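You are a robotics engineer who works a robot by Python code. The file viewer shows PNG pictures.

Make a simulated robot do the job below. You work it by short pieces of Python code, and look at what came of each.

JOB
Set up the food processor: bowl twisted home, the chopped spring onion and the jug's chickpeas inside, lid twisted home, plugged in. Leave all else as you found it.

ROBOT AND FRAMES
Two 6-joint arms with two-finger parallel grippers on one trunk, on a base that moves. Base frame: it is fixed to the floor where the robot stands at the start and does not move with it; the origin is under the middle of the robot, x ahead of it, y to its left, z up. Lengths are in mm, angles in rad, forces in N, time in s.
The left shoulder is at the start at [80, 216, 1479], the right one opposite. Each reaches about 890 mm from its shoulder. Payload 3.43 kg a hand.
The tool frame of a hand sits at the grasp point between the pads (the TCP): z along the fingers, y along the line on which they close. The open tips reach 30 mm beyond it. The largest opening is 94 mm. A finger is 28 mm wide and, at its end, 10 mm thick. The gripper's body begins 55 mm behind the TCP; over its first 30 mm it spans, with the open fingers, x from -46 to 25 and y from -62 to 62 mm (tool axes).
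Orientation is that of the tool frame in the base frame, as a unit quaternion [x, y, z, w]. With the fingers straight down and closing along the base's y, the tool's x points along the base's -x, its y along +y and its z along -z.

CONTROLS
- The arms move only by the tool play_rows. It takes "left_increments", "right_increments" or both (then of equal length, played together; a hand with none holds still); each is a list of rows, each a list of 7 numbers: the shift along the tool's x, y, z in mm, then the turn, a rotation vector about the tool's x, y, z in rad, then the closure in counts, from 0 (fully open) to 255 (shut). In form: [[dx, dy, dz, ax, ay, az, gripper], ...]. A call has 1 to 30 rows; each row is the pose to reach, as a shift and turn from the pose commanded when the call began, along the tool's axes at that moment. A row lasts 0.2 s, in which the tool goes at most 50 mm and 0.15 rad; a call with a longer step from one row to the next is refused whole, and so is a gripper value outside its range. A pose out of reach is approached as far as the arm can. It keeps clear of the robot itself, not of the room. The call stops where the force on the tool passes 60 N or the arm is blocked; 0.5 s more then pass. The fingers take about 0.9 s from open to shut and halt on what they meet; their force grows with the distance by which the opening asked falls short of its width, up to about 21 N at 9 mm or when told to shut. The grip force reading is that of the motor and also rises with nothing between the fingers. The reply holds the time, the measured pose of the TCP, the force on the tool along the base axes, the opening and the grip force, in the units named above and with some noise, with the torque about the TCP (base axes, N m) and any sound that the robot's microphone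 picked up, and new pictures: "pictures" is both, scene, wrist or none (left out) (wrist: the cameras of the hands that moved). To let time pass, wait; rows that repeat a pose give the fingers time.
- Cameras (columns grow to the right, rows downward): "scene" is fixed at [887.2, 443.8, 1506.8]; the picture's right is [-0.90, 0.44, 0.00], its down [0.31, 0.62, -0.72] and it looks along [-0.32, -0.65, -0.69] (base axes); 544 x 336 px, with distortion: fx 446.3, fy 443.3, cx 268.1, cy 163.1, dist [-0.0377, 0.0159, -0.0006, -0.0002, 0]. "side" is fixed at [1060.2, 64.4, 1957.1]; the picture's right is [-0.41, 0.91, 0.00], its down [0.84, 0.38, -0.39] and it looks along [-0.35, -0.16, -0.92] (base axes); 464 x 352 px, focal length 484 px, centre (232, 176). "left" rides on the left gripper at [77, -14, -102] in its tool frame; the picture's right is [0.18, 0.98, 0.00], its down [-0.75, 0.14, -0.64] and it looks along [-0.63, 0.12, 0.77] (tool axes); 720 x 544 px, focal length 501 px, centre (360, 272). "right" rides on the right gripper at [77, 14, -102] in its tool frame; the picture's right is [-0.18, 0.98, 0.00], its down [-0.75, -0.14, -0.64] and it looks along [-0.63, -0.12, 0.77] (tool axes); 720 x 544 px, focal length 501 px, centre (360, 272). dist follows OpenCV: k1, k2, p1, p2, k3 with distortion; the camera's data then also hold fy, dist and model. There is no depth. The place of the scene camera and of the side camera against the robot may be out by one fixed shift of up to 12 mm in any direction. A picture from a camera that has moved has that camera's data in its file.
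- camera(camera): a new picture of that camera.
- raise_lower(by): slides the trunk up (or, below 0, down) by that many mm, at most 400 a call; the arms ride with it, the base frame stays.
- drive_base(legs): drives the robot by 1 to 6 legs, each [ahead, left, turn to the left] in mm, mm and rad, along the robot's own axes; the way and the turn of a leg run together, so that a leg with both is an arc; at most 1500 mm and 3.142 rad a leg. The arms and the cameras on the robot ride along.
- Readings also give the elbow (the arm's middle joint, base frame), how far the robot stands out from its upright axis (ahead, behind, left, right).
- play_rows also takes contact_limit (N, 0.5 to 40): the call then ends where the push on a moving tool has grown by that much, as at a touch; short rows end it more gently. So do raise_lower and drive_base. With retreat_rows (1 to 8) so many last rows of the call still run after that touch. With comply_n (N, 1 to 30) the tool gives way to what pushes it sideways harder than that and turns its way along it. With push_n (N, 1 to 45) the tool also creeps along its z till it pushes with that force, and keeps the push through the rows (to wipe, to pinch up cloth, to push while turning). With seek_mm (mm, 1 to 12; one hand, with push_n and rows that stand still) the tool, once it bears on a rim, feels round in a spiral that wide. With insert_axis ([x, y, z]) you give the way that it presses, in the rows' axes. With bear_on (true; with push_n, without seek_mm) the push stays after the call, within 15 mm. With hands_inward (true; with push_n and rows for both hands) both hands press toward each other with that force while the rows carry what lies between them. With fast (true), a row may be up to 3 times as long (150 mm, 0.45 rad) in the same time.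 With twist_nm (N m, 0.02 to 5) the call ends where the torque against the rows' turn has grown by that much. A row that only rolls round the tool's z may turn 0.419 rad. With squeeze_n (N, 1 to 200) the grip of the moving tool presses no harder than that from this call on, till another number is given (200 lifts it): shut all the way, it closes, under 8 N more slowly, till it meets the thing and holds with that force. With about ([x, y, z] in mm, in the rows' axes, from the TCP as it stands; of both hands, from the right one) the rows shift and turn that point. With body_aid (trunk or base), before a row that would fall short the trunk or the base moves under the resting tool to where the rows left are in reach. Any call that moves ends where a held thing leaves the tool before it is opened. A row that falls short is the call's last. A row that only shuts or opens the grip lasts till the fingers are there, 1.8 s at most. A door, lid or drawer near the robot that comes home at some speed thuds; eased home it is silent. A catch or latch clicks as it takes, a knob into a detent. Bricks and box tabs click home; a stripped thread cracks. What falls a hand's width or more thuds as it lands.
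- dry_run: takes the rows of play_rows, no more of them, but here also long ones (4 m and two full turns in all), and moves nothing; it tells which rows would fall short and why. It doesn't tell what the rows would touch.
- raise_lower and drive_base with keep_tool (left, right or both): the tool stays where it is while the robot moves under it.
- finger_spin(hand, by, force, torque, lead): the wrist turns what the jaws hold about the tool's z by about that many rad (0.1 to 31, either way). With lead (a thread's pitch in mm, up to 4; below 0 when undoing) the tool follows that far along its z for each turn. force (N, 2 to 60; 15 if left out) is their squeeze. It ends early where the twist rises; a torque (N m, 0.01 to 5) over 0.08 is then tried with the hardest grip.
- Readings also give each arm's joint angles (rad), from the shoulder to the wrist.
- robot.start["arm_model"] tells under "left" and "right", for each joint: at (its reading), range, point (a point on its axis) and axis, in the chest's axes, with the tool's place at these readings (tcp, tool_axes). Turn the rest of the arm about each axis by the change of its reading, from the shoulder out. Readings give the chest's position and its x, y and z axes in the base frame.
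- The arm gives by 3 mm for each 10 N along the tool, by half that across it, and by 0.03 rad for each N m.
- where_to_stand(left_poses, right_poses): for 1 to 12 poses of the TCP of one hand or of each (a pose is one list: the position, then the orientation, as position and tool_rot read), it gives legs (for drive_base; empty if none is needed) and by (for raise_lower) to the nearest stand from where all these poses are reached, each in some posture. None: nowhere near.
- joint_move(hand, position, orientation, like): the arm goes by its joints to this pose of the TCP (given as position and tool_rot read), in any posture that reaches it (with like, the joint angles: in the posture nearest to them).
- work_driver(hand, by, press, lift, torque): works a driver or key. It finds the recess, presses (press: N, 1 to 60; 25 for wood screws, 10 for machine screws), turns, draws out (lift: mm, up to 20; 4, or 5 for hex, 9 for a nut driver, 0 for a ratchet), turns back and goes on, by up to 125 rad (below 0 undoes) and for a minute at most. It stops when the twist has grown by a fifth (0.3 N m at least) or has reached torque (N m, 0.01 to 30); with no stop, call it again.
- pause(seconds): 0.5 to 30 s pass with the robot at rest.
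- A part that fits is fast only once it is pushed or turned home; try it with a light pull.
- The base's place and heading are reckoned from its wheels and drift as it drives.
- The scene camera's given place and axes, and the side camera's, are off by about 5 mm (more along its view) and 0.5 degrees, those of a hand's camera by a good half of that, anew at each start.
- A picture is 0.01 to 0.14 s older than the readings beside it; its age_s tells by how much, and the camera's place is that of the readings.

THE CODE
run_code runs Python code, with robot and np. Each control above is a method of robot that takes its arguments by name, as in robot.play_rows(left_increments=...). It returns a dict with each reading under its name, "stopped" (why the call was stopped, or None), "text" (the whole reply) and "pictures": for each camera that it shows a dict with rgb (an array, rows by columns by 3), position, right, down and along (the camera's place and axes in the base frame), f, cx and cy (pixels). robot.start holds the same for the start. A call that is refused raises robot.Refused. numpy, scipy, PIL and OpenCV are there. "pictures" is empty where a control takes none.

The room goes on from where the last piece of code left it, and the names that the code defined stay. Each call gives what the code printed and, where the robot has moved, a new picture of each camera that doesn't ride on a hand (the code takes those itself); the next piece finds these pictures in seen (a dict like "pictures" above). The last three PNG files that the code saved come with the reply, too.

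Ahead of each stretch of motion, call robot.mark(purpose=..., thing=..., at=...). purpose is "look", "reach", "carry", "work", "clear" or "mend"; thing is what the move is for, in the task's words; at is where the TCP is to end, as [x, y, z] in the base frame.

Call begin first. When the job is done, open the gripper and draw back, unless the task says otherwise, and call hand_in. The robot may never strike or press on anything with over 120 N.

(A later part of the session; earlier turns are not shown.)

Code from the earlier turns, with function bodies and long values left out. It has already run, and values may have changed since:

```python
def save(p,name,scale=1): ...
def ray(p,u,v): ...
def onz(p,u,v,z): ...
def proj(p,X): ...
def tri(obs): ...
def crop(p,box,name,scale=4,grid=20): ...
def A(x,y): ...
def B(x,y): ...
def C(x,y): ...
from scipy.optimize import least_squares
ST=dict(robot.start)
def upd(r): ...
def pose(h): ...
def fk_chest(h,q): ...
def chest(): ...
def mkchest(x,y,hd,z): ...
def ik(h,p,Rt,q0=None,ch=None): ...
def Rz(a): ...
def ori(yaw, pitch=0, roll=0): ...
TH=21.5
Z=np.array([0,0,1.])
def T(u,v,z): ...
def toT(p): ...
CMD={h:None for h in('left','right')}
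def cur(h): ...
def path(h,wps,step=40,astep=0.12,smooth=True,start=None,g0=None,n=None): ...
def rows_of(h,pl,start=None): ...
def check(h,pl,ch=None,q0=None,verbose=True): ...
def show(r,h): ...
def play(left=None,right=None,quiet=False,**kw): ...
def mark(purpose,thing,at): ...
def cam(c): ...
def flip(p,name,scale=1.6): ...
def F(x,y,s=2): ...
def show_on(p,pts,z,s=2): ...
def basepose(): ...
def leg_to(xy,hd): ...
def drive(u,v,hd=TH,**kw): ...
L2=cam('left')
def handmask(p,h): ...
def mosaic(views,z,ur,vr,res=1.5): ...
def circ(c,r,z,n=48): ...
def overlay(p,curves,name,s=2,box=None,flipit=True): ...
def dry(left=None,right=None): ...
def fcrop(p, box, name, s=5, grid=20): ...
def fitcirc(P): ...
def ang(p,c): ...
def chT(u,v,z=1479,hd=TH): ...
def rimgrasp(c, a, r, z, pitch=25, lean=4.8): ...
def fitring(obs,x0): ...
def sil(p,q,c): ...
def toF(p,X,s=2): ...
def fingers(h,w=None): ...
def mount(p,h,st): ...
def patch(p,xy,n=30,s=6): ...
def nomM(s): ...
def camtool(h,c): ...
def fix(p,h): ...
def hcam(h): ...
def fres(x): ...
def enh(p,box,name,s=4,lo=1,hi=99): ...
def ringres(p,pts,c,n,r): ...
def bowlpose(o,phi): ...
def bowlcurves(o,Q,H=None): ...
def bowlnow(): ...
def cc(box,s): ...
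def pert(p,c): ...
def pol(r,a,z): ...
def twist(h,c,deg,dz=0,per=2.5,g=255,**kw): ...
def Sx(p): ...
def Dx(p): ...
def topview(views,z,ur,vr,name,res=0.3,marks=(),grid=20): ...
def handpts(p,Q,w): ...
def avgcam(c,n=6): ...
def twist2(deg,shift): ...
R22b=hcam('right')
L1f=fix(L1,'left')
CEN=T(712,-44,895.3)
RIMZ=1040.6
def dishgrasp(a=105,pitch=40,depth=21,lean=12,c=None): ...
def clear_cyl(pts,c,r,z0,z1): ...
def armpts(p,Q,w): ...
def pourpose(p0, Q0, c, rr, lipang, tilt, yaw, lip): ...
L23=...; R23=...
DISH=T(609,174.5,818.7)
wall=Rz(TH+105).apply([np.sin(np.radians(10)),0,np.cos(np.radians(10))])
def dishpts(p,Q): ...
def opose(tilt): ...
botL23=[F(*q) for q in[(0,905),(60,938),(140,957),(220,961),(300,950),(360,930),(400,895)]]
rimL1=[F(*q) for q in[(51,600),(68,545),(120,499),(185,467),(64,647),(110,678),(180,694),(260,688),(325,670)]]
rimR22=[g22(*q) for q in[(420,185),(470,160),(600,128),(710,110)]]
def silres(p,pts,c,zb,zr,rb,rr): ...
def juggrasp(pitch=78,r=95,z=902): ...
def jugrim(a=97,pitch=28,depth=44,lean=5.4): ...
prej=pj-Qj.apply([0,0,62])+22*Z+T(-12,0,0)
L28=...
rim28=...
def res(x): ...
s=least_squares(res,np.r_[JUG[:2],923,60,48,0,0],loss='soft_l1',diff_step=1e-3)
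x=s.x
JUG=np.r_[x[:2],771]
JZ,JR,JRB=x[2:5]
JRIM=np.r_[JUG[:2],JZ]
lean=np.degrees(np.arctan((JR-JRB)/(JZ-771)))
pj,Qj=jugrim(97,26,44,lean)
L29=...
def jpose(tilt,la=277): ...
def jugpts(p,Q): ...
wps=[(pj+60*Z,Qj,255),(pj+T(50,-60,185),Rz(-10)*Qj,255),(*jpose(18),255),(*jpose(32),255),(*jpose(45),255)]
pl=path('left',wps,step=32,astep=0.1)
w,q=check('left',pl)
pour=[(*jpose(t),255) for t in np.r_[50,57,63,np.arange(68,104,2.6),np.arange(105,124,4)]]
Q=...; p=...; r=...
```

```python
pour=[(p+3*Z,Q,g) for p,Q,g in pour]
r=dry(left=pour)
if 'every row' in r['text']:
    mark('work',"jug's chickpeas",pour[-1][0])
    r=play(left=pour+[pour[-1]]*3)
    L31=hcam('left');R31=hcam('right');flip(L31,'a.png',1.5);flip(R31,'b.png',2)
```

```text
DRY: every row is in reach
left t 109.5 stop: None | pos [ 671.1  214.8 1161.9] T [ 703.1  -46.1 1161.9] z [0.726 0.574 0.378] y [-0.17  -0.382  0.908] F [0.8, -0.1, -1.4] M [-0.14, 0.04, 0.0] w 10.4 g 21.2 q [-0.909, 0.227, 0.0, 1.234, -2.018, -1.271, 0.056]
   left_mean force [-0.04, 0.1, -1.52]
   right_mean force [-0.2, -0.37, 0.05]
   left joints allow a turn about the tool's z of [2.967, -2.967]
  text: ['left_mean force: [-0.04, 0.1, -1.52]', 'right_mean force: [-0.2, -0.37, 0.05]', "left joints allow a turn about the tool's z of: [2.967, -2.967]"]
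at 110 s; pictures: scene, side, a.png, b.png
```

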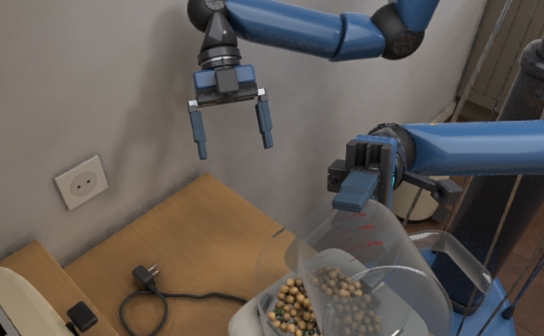

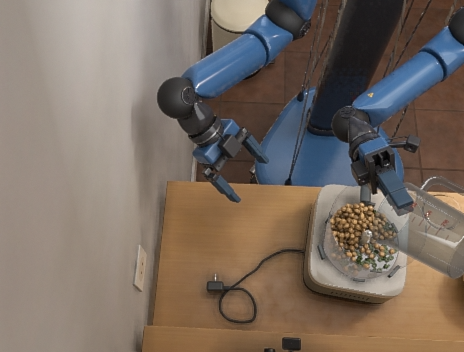

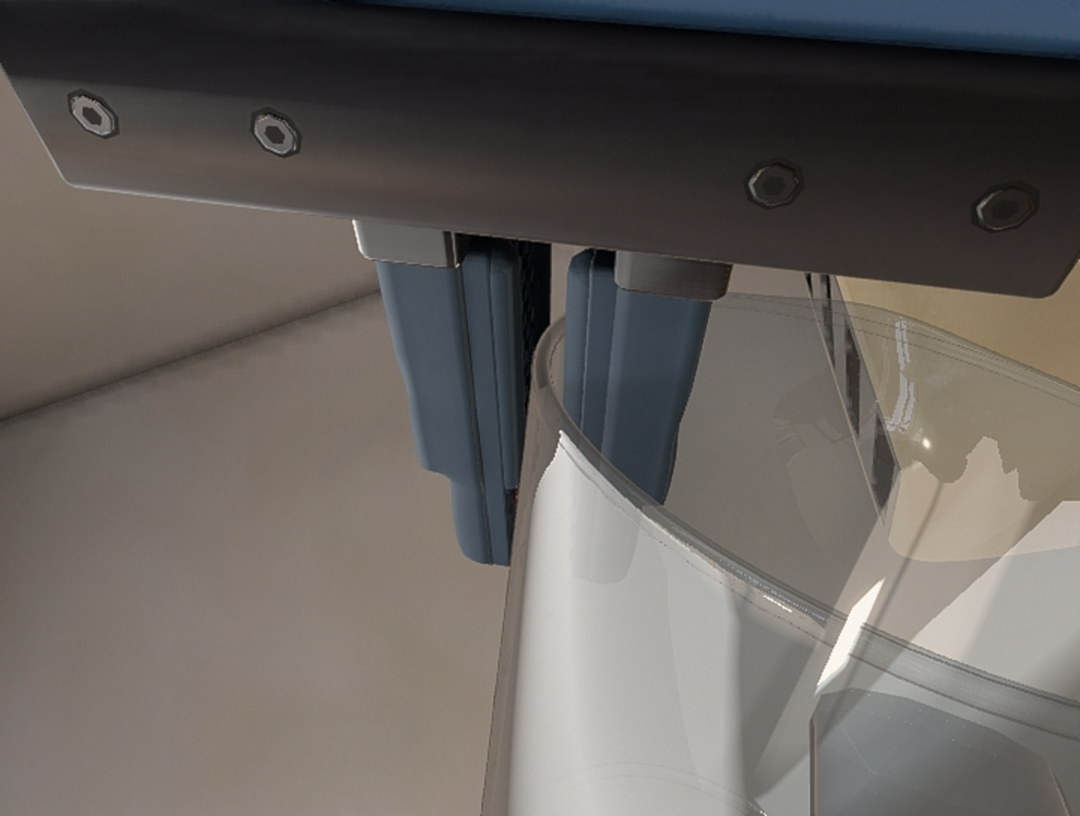

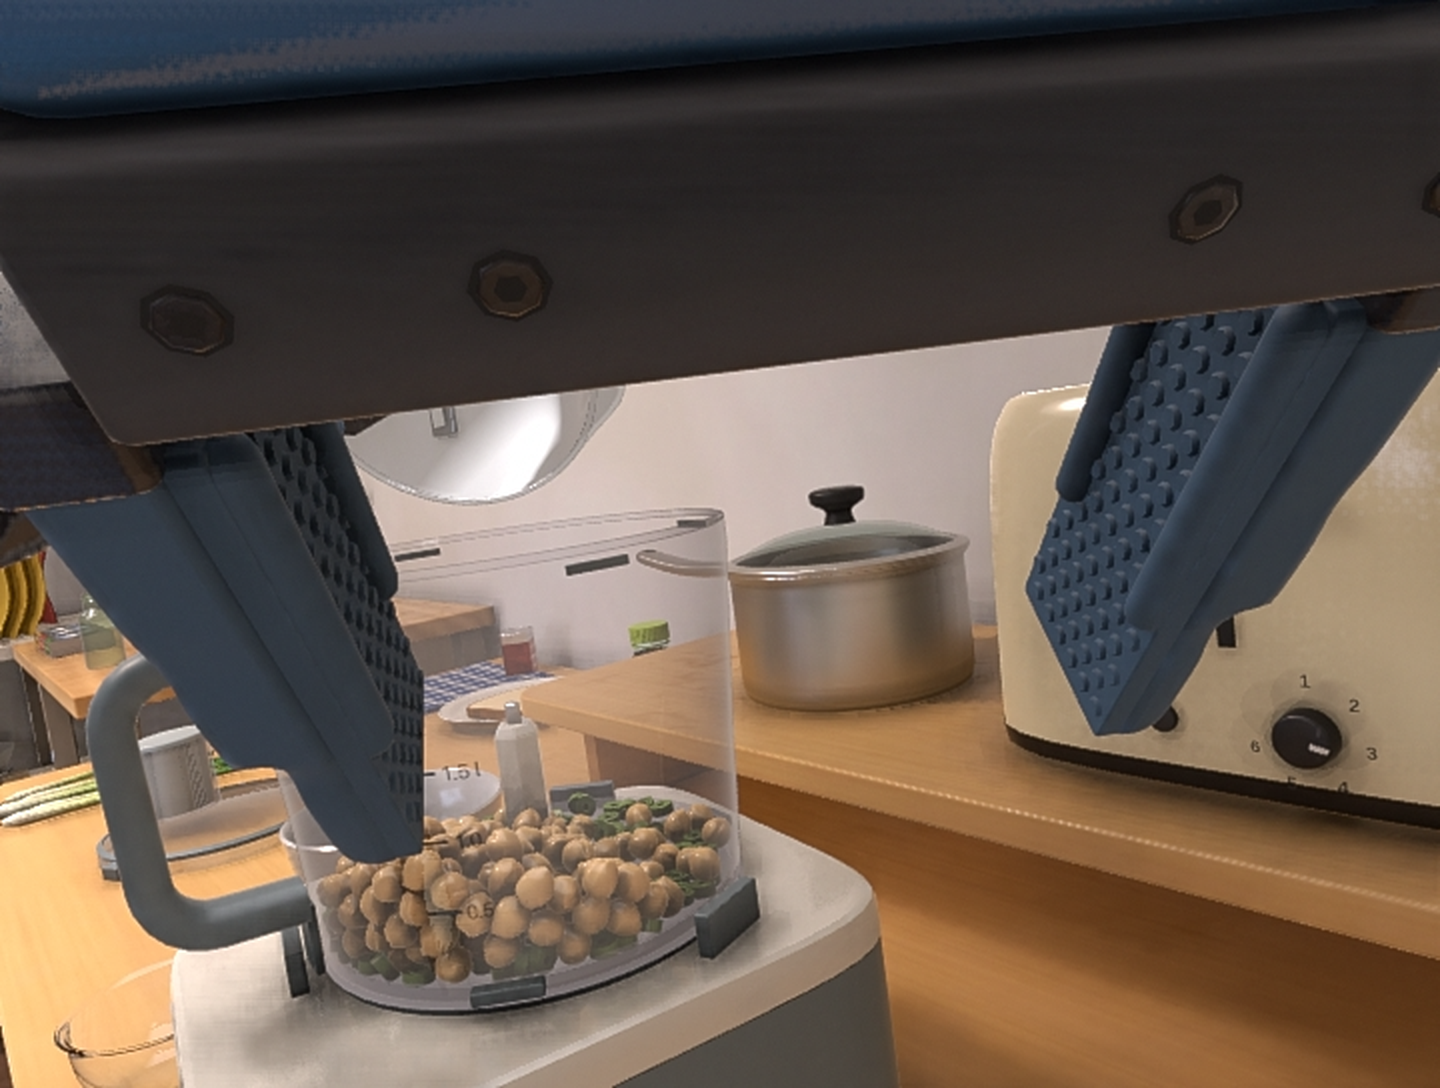

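```python
pa,Qa=jpose(90);pb_,Qb_=jpose(50)
wps=[(pa+T(-8,25,15),Qa,255),(pb_+T(-40,70,-15),Rz(10)*Qb_,255),(pj+T(50,-70,150),Rz(-12)*Qj,255),(pj+55*Z,Qj,255),(pj+12*Z,Qj,255)]
pl=path('left',wps,step=40,astep=0.135)
check('left',pl);r=dry(left=pl)
print([round(clear_cyl(np.r_[jugpts(p,Q),armpts(p,Q,8)],CEN,95,770,RIMZ)) for p,Q,g in pl],[round(min(clear_cyl(jugpts(p,Q),DISH,50,770,820),clear_cyl(jugpts(p,Q),T(775,278,0),78,770,845))) for p,Q,g in pl])
if 'every row' in r['text']:
    mark('carry','jug',pj)
    r=play(left=pl)
    r=play(left=[(pj+z*Z,Qj,255) for z in(8,5,2.5,0,-2)],contact_limit=3)
    L32=hcam('left');overlay(L32,[circ(JUG,JR+1.5,JZ,100)],'a.png',1.5)
```

```text
left n 23 ik worst 0.0 jump 0.18 end [ 0.58 -0.11  0.    1.69  0.3  -1.23 -0.49] min [-0.9  -0.11  0.    1.27 -1.96 -1.62 -0.49] max [ 0.58  0.22  0.    2.1   0.3  -1.14  0.03]
DRY: every row is in reach
[15, 16, 19, 23, 27, 28, 27, 28, 33, 41, 47, 54, 65, 80, 100, 122, 147, 171, 194, 218, 238, 245, 245] [285, 283, 279, 268, 251, 229, 209, 192, 178, 166, 153, 136, 120, 107, 97, 89, 82, 68, 44, 28, 37, 41, 39]
left t 118.7 stop: None | pos [420.8 597.9 921.8] T [610.7 402.1 921.8] z [ 0.425  0.13  -0.896] y [-0.478  0.873 -0.1  ] F [-0.5, -0.5, -0.8] M [0.08, 0.04, 0.0] w 10.2 g 21.3 q [0.576, -0.108, 0.0, 1.696, 0.295, -1.227, -0.483]
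   left joints allow a turn about the tool's z of [2.443, -3.491]
  text: ["left joints allow a turn about the tool's z of: [2.443, -3.491]"]
left t 120.3 stop: stopped in row 5 (left hand): the force on the tool changed by as much as was asked; the commanded pose now lies on the row's line, as far along as the tool got | pos [419.7 598.5 913.7] T [609.8 403.  913.7] z [ 0.433  0.128 -0.892] y [-0.476  0.873 -0.106] F [-0.1, -0.3, 0.2] M [0.07, 0.07, 0.02] w 10.2 g 20.7 q [0.579, -0.103, 0.0, 1.662, 0.307, -1.199, -0.497]
   left joints allow a turn about the tool's z of [2.443, -3.491]
   stopped in row 5 (left hand) the force on the tool changed by as much as was asked; the commanded pose now lies on the row's line, as far along as the tool got
  text: ["left joints allow a turn about the tool's z of: [2.443, -3.491]"]
at 120 s; pictures: scene, side, a.png
```

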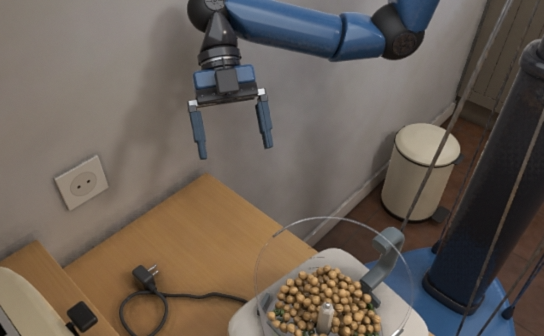

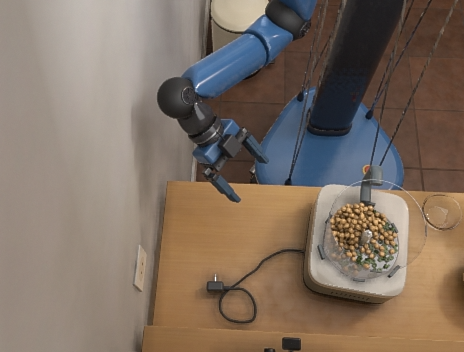

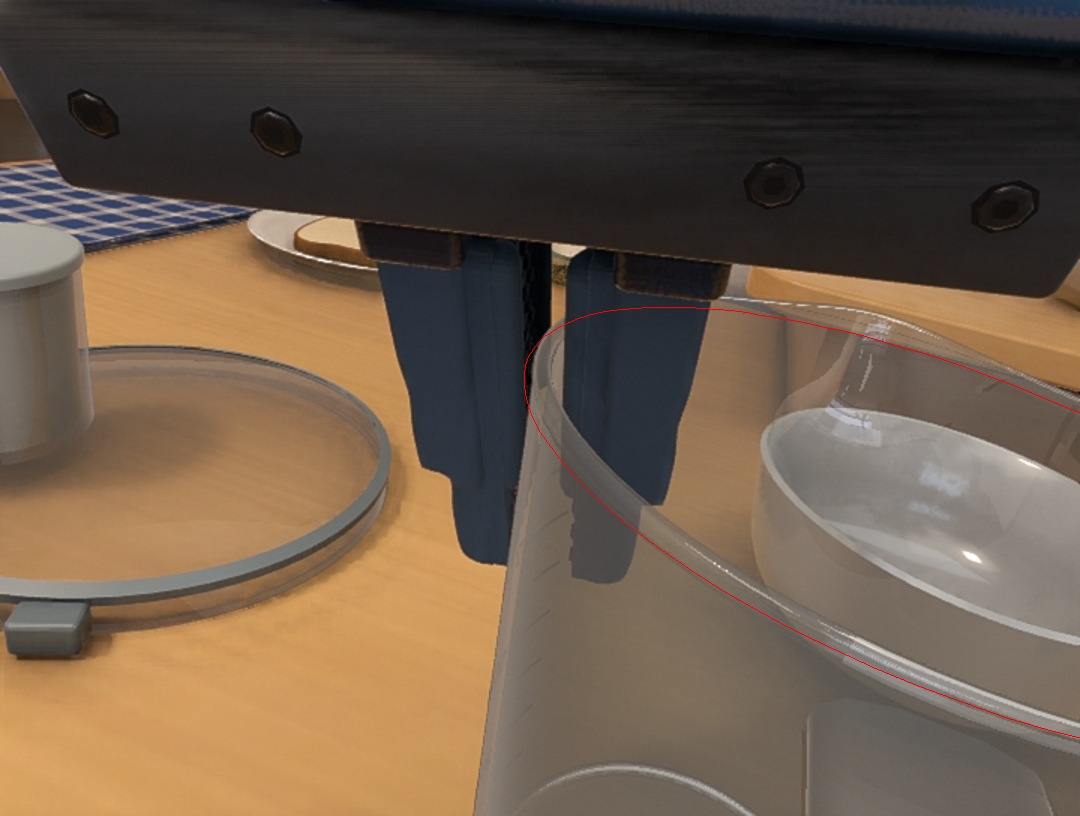

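```python
g28=enh(L28,(0,235,300,510),'a.png',4.6,0.5,99.8)
g29=enh(L29,(0,130,280,445),'b.png',4.2,0.5,99.8)
```

```text
at 120 s; pictures: a.png, b.png
```

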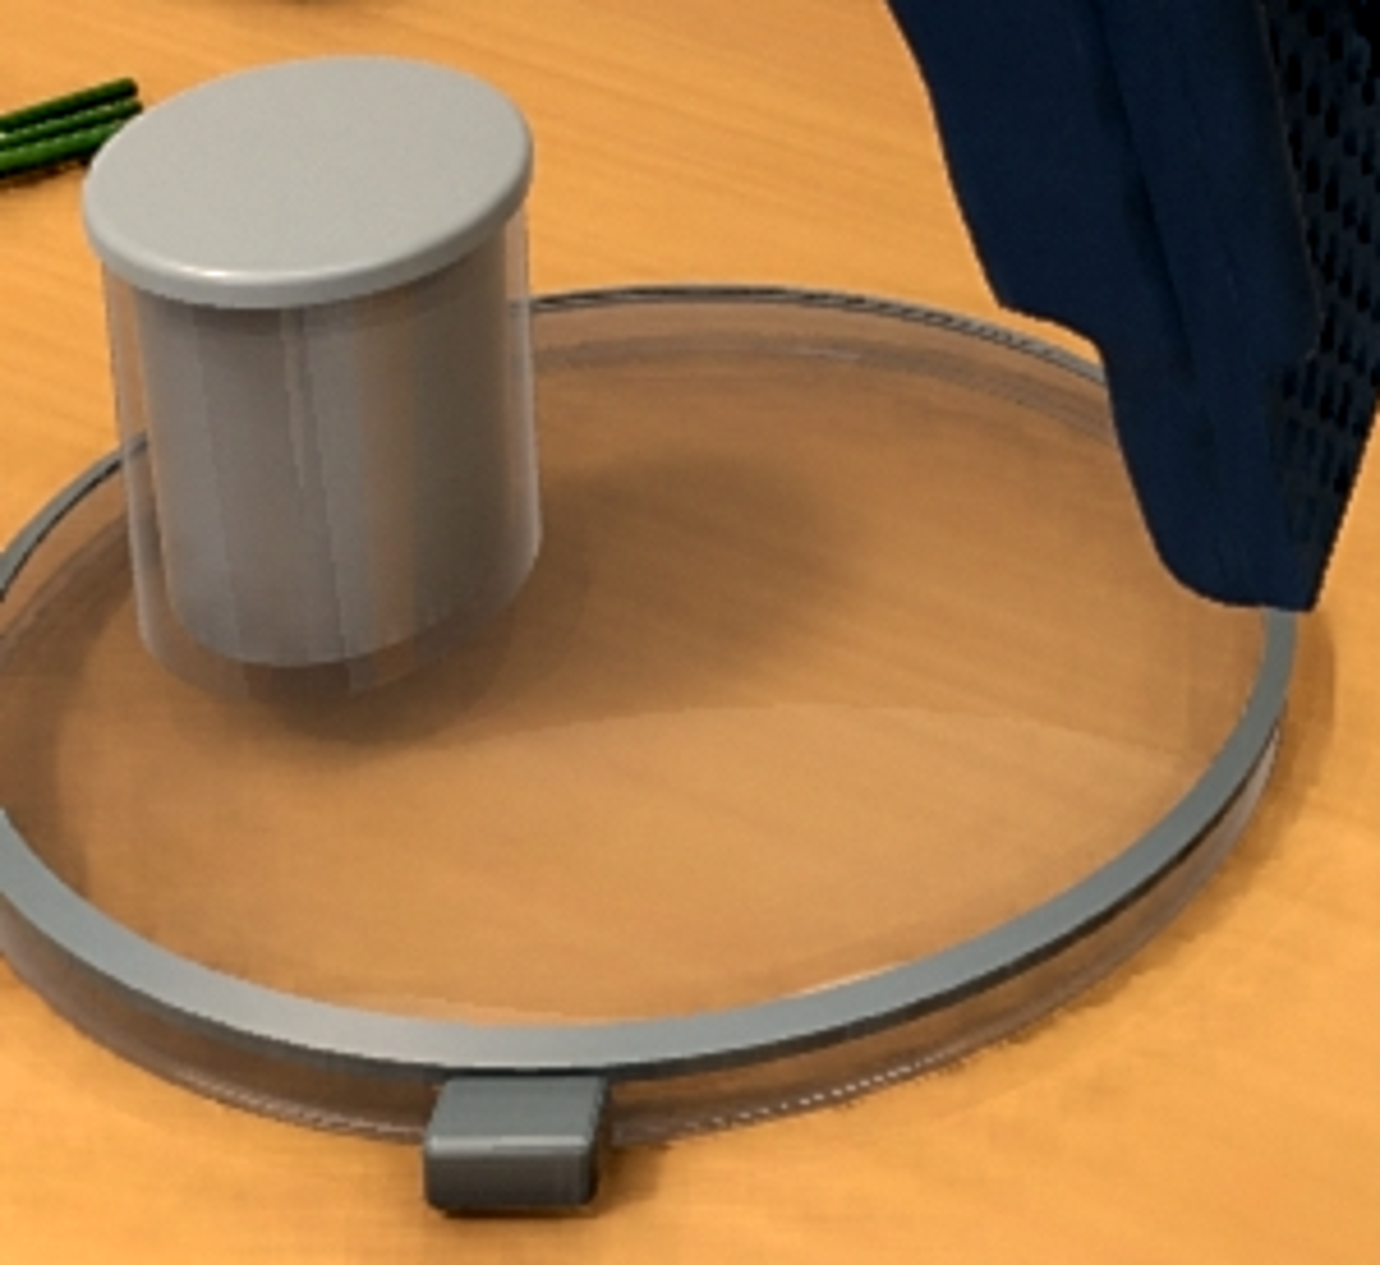

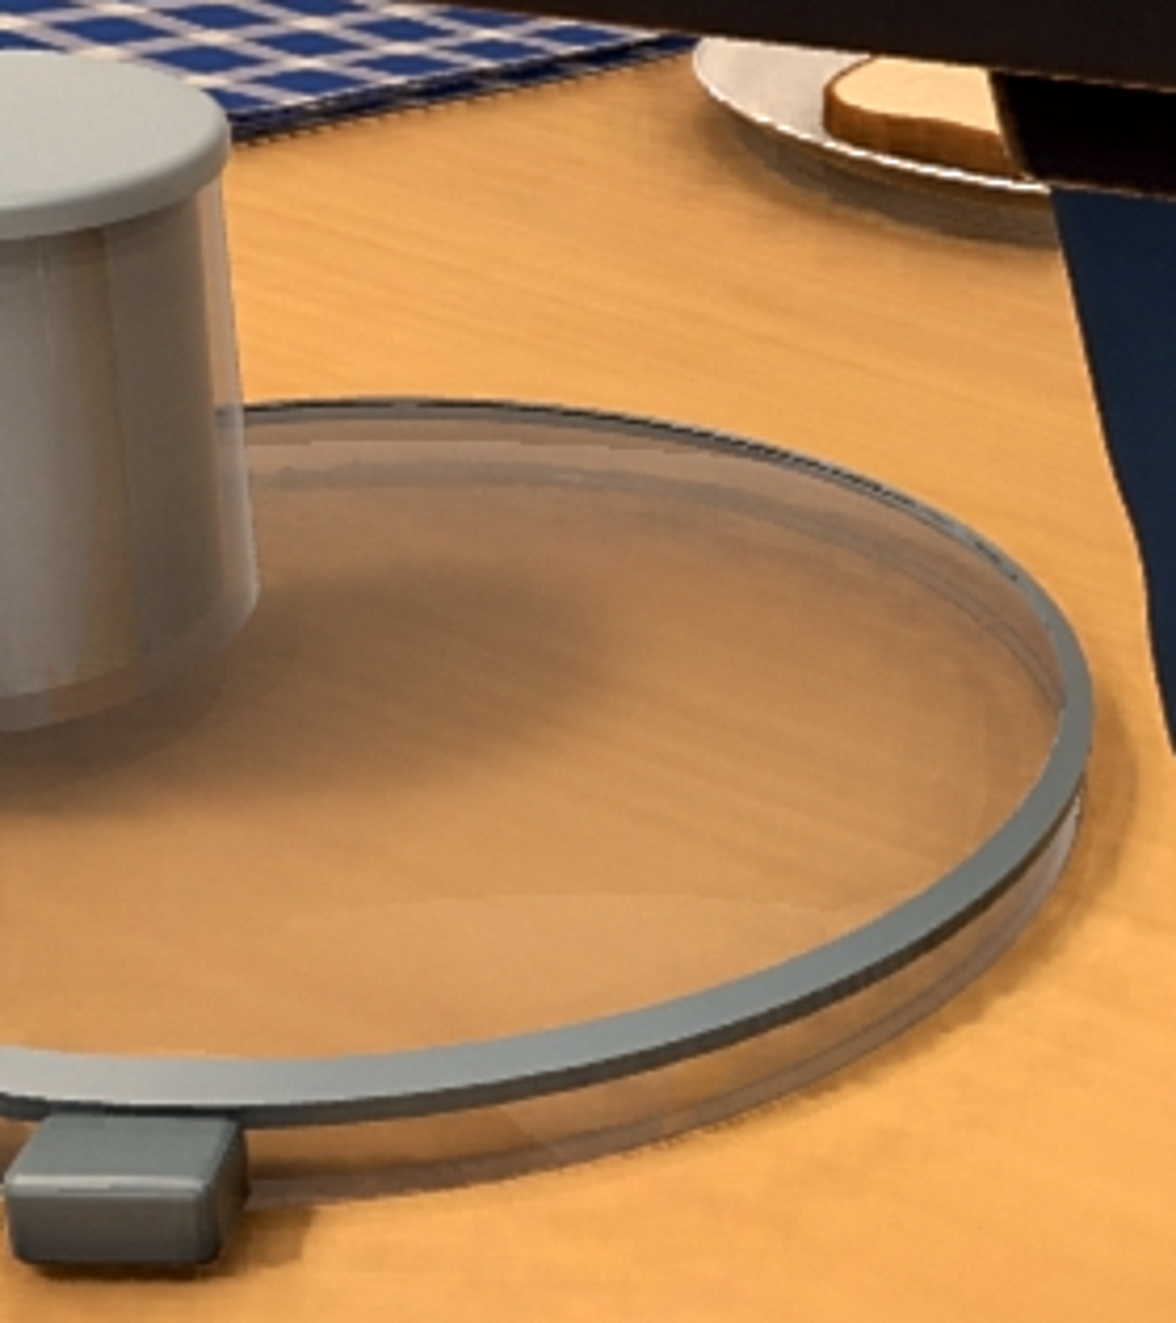

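```python
bot28=[g28(*q) for q in[(0,950),(100,1045),(250,1115),(400,1145),(700,1135),(900,1082),(1100,975),(1230,850),(1282,735)]]
bot29=[g29(*q) for q in[(260,1203),(450,1190),(650,1148),(850,1065),(1000,950),(1080,820)]]
rg28=[g28(*q) for q in[(0,905),(100,985),(250,1047),(420,1072),(650,1070),(900,1012),(1100,905),(1250,765),(1296,650)]]
rg29=[g29(*q) for q in[(0,1097),(250,1107),(500,1083),(750,1020),(950,915),(1070,790),(1092,710)]]
far28=[g28(*q) for q in[(540,294),(700,284),(900,303),(1090,357),(100,458),(0,555)]]
far29=[g29(*q) for q in[(250,404),(400,397),(600,410),(800,452),(1000,550)]]
def res(x):
    c=np.r_[x[:2],0];zb,rb,zg=x[2:5]
    out=ringres(L28,bot28,c+zb*Z,Z,rb)+ringres(L29,bot29,c+zb*Z,Z,rb)+ringres(L28,rg28+far28,c+zg*Z,Z,rb+x[5])+ringres(L29,rg29+far29,c+zg*Z,Z,rb+x[5])
    return np.array(out+[(zb-770)/1.0,(x[5]-0.5)/0.5])
s=least_squares(res,np.r_[T(745,580,770),97,785,0],loss='soft_l1');x=s.x;print(toT(x[:3]),x[3:].round(1),s.fun.round(1))
LID=x[:3].copy();LR=x[3];LG_Z=x[4]
X,e=tri([(L28,*g28(590,1148)),(L29,*g29(205,1195))]);print(toT(X),e,ang(X,LID))
X2,e=tri([(L28,*g28(428,1148)),(L29,*g29(10,1190))]);print(toT(X2),e,ang(X2,LID))
print('tab',ang((X+X2)/2,LID))
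cap28=[g28(*q) for q in[(84,200),(105,140),(170,92),(260,63),(360,55),(460,70),(520,110),(533,155)]]
cap28n=[g28(*q) for q in[(110,250),(180,280),(280,283),(380,262),(470,220),(520,175)]]
cap29=[g29(*q) for q in[(0,49),(100,58),(190,88),(228,125)]];cap29n=[g29(*q) for q in[(0,208),(100,197),(180,172)]]
def ovalres(p,pts,c,a,b,th):
    out=[]
    for q in pts:
        X=onz(p,*q,c[2]);v=Rz(-th-TH).apply(X-c);out.append((np.hypot(v[0]/a,v[1]/b)-1)*min(a,b))
    return out
s=least_squares(lambda x:ovalres(L28,cap28+cap28n,x[:3],*x[3:])+ovalres(L29,cap29+cap29n,x[:3],*x[3:]),np.r_[T(745,620,865),33,28,10]);x=s.x;print(toT(x[:3]),x[3:].round(1),ang(x[:3],LID),s.fun.round(1))
CAP=x.copy()
```

```text
[730.7 596.  772.3] [101.7 787.8   0.8] [-1.1 -0.8 -0.3 -0.2 -0.2 -0.1 -0.3  0.7  1.5 -0.6  0.3  0.8  0.2 -1.2  0.  -0.1  0.6  1.1  0.5  0.9  0.7 -0.9  0.2  1.   0.1 -0.1 -0.4  0.9 -0.2 -0.8  0.6  0.1 -0.1 -0.  -1.4 -1.5 -1.1  0.9  1.
  0.7  0.4 -0.3  2.3  0.7]
[631.  534.2 789.3] [0.9, 0.9] (-148.2, 117.3)
[623.5 551.6 788.4] [0.9, 0.9] (-157.5, 116.1)
tab (-152.8, 116.3)
[109993.4  33062.3    865.8] [114029.6    784.6     16.5] (16.5, 113984.1) [ 0.3  0.4  0.3 -0.  -0.4 -0.5 -0.2  0.   0.1  0.   0.1  0.2  0.2  0.1 -0.2 -0.4 -0.4 -0.1  0.1  0.2  0.2]
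at 120 s; pictures: none, as the robot has not moved
```

```python
L2f=fix(L2,'left')
f2=lambda x,y:(720-(440+x/5)-0.5,544-(200+y/5)-0.5)
cap2=[f2(*q) for q in[(328,240),(345,185),(390,152),(450,145),(520,163),(590,205),(345,300),(400,355),(470,385),(520,392)]]
ring2=[f2(*q) for q in[(138,520),(155,430),(220,345),(315,288),(165,640),(250,770),(440,915),(760,1000),(900,1003),(1050,965),(1160,870),(1198,750),(1150,590)]]
s=least_squares(lambda x:ringres(pert(L2f,np.r_[0,0,0,x,0]),ring2,np.r_[LID[:2],LG_Z],Z,LR+0.8),[0,0]);print(toT(np.r_[s.x,0]),s.fun.round(1))
L2g=pert(L2f,np.r_[0,0,0,s.x,0])
def fun(x): return ovalres(L28,cap28+cap28n,x[:3],*x[3:])+ovalres(L29,cap29+cap29n,x[:3],*x[3:])+ovalres(L2g,cap2,x[:3],*x[3:])
c0=onz(L28,*g28(310,165),868)
s=least_squares(fun,np.r_[c0,33,28,10],bounds=(np.r_[c0-40,18,18,-180],np.r_[c0+40,50,50,180]));x=s.x;print(toT(x[:3]),x[3:].round(1),ang(x[:3],LID),s.fun.round(1))
CAP=x.copy()
for z in(790,795,800): print(z,[toT(onz(L28,*g28(*q),z)-np.r_[CAP[:2],0]) for q in[(140,635),(300,702),(450,655),(540,545)]])
```

```text
[-2.2 11.3  0. ] [-1.2 -1.6 -1.8 -1.  -0.2  1.2  1.8 -1.1 -0.9 -1.  -1.5 -0.9 -0.3]
[706.3 640.9 865.5] [36.8 28.3 29.1] (118.6, 51.0) [-1.4 -1.2 -0.5 -0.2 -0.3  0.5  0.8  1.4 -0.1  0.8  0.6  0.1 -0.1  0.7  1.5  0.9 -1.1 -0.7 -0.6  0.1 -0.3  0.4 -0.3 -0.2 -0.2 -0.8 -0.9  1.7  1.3 -0.4 -1.6]
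790 [array([-26.1,  12.5, 790. ]), array([-27.1, -17.8, 790. ]), array([ -8.5, -28.1, 790. ]), array([ 20.6, -20.4, 790. ])]
795 [array([-30.4,   7.3, 795. ]), array([-31.4, -22.4, 795. ]), array([-13.2, -32.5, 795. ]), array([ 15.3, -25. , 795. ])]
800 [array([-34.8,   2.1, 800. ]), array([-35.7, -27. , 800. ]), array([-17.9, -36.9, 800. ]), array([ 10. , -29.5, 800. ])]
at 120 s; pictures: none, as the robot has not moved
```

```python
TABA=207.6
def lidgrasp():
    Q=ori(TH+TABA-180,50);fw=Rz(TH+TABA-180).apply([1,0,0])
    return np.r_[CAP[:2],831]-6*fw,Q
pl_,Ql=lidgrasp()
prel=pl_-Ql.apply([0,0,80])+10*Z
CMD['left']=None
p,Q=pose('left')
pl=[(p,Q,170)]+path('left',[(p-Q.apply([0,0,55])+25*Z,Q,165),(T(590,500,1000),ori(TH+16,36),60),(prel+50*Z,Ql,0)],g0=170,step=38)
w,q=check('left',pl);r=dry(left=pl)
print([round(clear_cyl(armpts(p,Q,94-g*94/255),JUG,62,770,925)) for p,Q,g in pl])
cp,cR=chest();print(ik('left',pl_,Ql,q,(cp-50*Z,cR)))
if 'every row' in r['text']:
    mark('reach','lid',prel)
    r=play(left=pl)
    r=upd(robot.raise_lower(by=-50));CMD['left']=CMD['right']=None;show(r,'left');show(r,'right');print(ST['chest position'])
    L33=hcam('left')
    def oval(c,a,b,th,n=60):
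        t=np.linspace(0,2*np.pi,n);return c+Rz(TH+th).apply(np.c_[a*np.cos(t),b*np.sin(t),0*t])
    overlay(L33,[circ(LID,LR+0.8,LG_Z,100),oval(CAP[:3],*CAP[3:])],'a.png',2)
```

```text
left n 11 ik worst 0.0 jump 0.15 end [ 0.87  0.13  0.    1.33  0.49 -0.68 -0.65] min [ 0.59 -0.15  0.    1.33  0.31 -1.39 -0.65] max [ 0.87  0.13  0.    1.92  0.49 -0.68 -0.49]
DRY: every row is in reach
[-34, -28, -1, 27, 37, 51, 70, 89, 103, 115, 121]
(array([ 0.81626212,  0.42603935,  0.        ,  0.68240256,  0.79240079, -0.36922024, -0.98232978]), 2.102452562266808e-13)
left t 127.5 stop: None | pos [378.4 803.  941.8] T [646.4 608.4 941.8] z [ 0.498  0.578 -0.647] y [-0.757  0.653 -0.   ] F [0.2, 0.7, 0.0] M [0.03, -0.01, 0.01] w 91.6 g 0.2 q [0.862, 0.122, 0.0, 1.34, 0.471, -0.686, -0.632]
   left joints allow a turn about the tool's z of [2.269, -3.665]
  text: ["left joints allow a turn about the tool's z of: [2.269, -3.665]"]
left t 128.8 stop: None | pos [377.5 802.4 892.9] T [645.3 608.2 892.9] z [ 0.499  0.576 -0.647] y [-0.757  0.654 -0.002] F [-0.2, -0.4, 0.7] M [0.02, -0.02, 0.01] w 91.6 g 0.0 q [0.862, 0.122, 0.0, 1.34, 0.469, -0.688, -0.628]
right t 128.8 stop: None | pos [ 692.2  -68.7 1000.3] T [ 618.9 -317.6 1000.3] z [ 0.134  0.696 -0.706] y [-0.982  0.187 -0.002] F [-0.7, -0.8, 0.3] M [0.02, 0.0, -0.01] w 93.8 g 0.1 q [0.719, 0.061, 0.0, 1.792, 0.826, -1.873, -1.471]
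[157.6, 83.1, 1450.2]
at 129 s; pictures: scene, side, a.png
```

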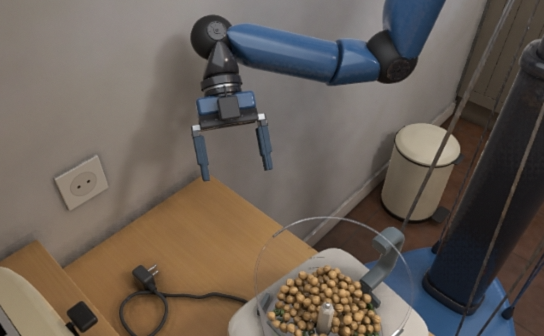

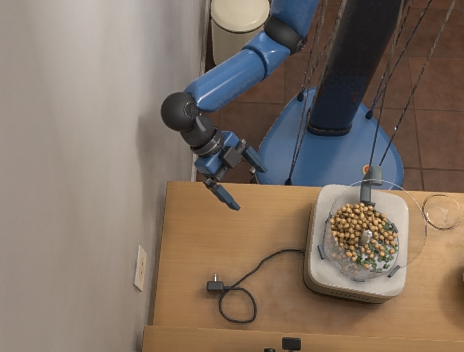

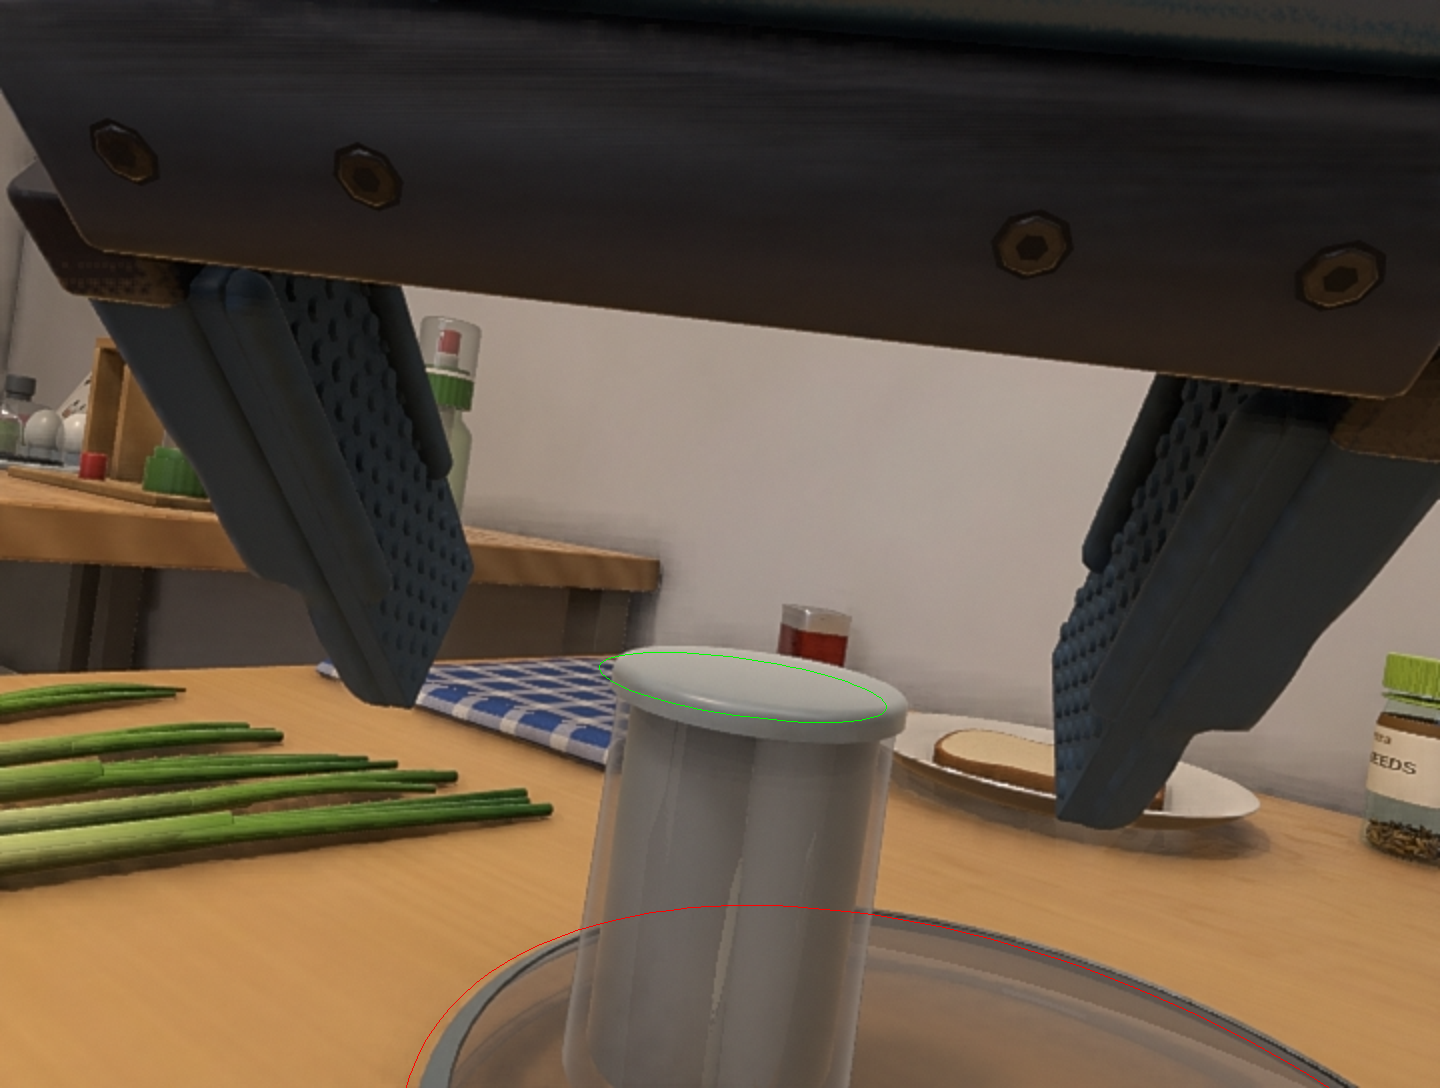

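```python
sh=-3.3*Ql.apply([0,1,0])
LID=LID+sh;CAP[:3]+=sh
pl_,Ql=lidgrasp();pl_=pl_-2*Rz(TH+TABA-180).apply([1,0,0])
pl=path('left',[(pl_,Ql,30)],step=24)+[(pl_,Ql,255)]
check('left',pl);r=dry(left=pl)
if 'every row' in r['text']:
    mark('reach','lid',pl_)
    r=play(left=pl)
    L34=hcam('left');overlay(L34,[circ(LID,LR+0.8,LG_Z,100),oval(CAP[:3],*CAP[3:])],'a.png',2)
```

```text
left n 7 ik worst 0.0 jump 0.14 end [ 0.81  0.4   0.    0.73  0.74 -0.38 -0.92] min [ 0.81  0.14  0.    0.73  0.48 -0.67 -0.92] max [ 0.86  0.4   0.    1.31  0.74 -0.38 -0.64]
DRY: every row is in reach
left t 135.7 stop: None | pos [419.8 848.6 831.2] T [701.6 635.7 831.2] z [ 0.5    0.58  -0.643] y [-0.758  0.652 -0.   ] F [-1.2, -0.1, 1.4] M [0.01, 0.01, 0.05] w 56.1 g 20.7 q [0.808, 0.41, 0.0, 0.714, 0.756, -0.374, -0.937]
   left joints allow a turn about the tool's z of [2.094, -3.84]
  text: ["left joints allow a turn about the tool's z of: [2.094, -3.84]"]
at 136 s; pictures: scene, side, a.png
```

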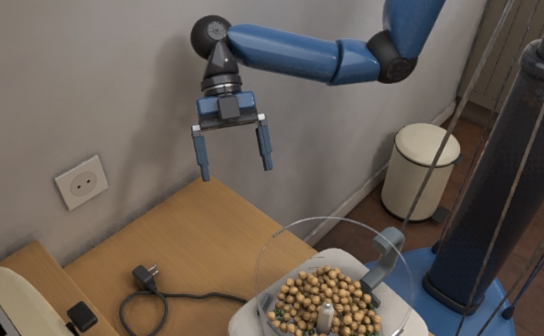

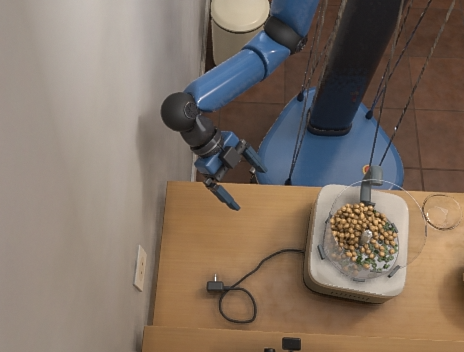

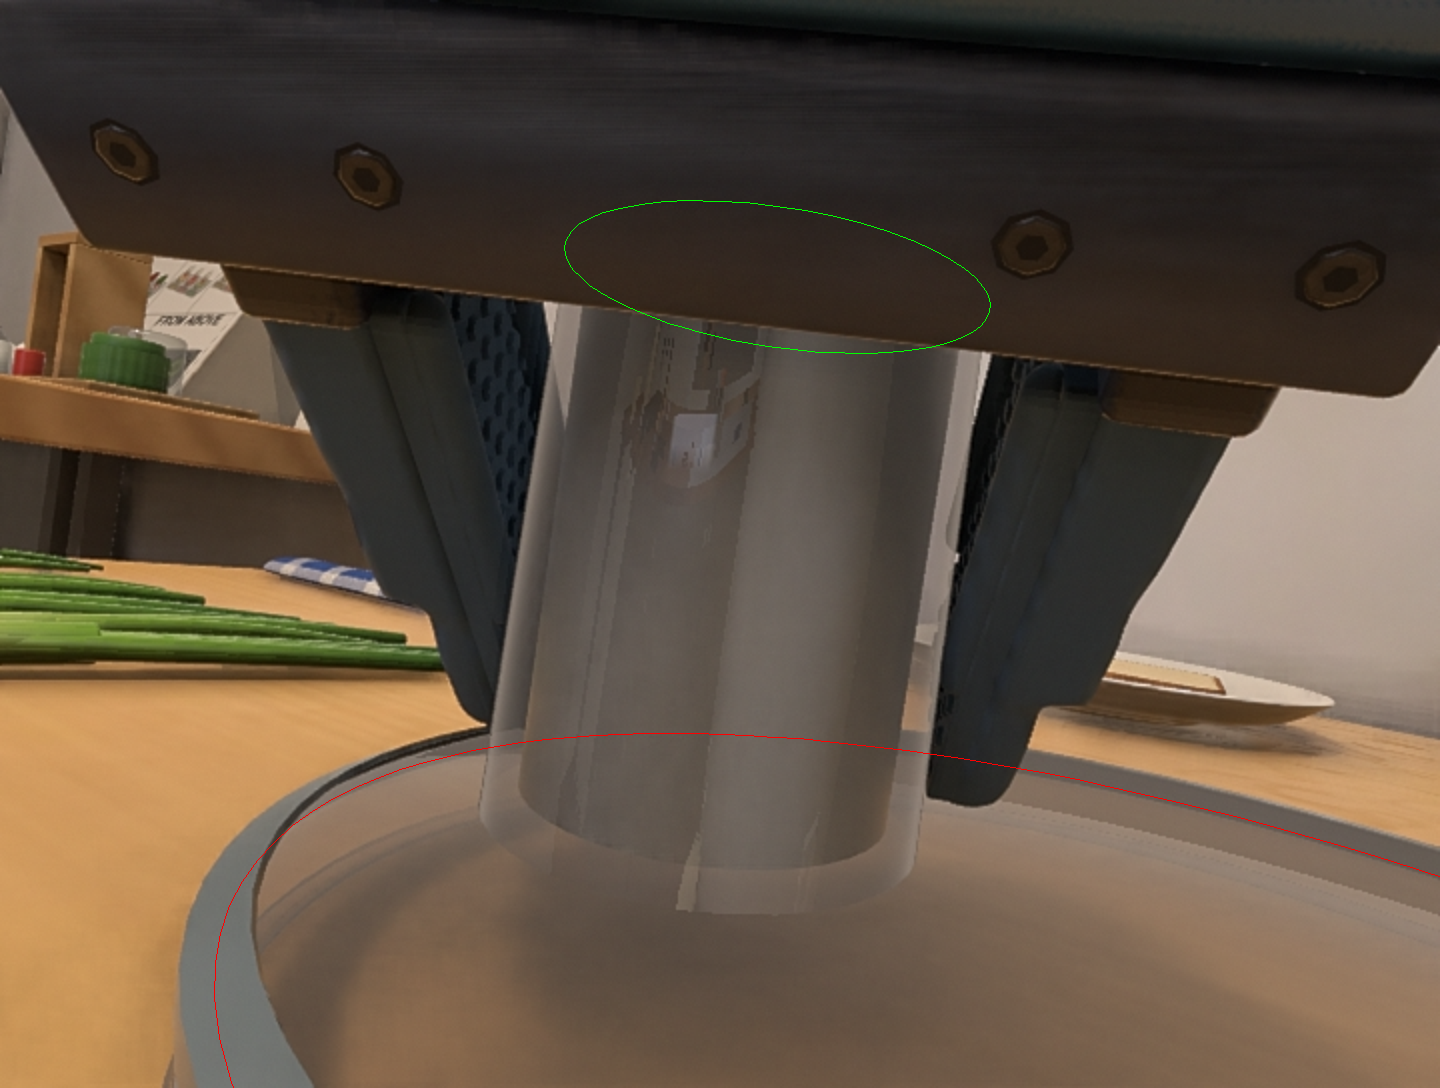

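```python
S9,D9=avgcam('scene'),avgcam('side')
crop(S9,(240,200,430,336),'a.png',7)
crop(D9,(315,155,440,290),'b.png',9)
R34=hcam('right');flip(R34,'c.png',2)
hd=Rz(TH+171.5).apply([1,0,0]);nn=np.cross(Z,hd)
for q in[(88,740),(135,735),(120,900),(165,880),(190,948),(205,900),(135,658),(305,885),(305,930)]:
    o,d=ray(R23,*F(*q));X=o+d*((CEN-o)@nn-0)/(d@nn);print(q,round((X-CEN)@hd),round(X[2]))
```

```text
(88, 740) 140 997
(135, 735) 126 995
(120, 900) 139 941
(165, 880) 126 943
(190, 948) 122 918
(205, 900) 115 933
(135, 658) 122 1020
(305, 885) 83 927
(305, 930) 85 911
at 141 s; pictures: a.png, b.png, c.png
```

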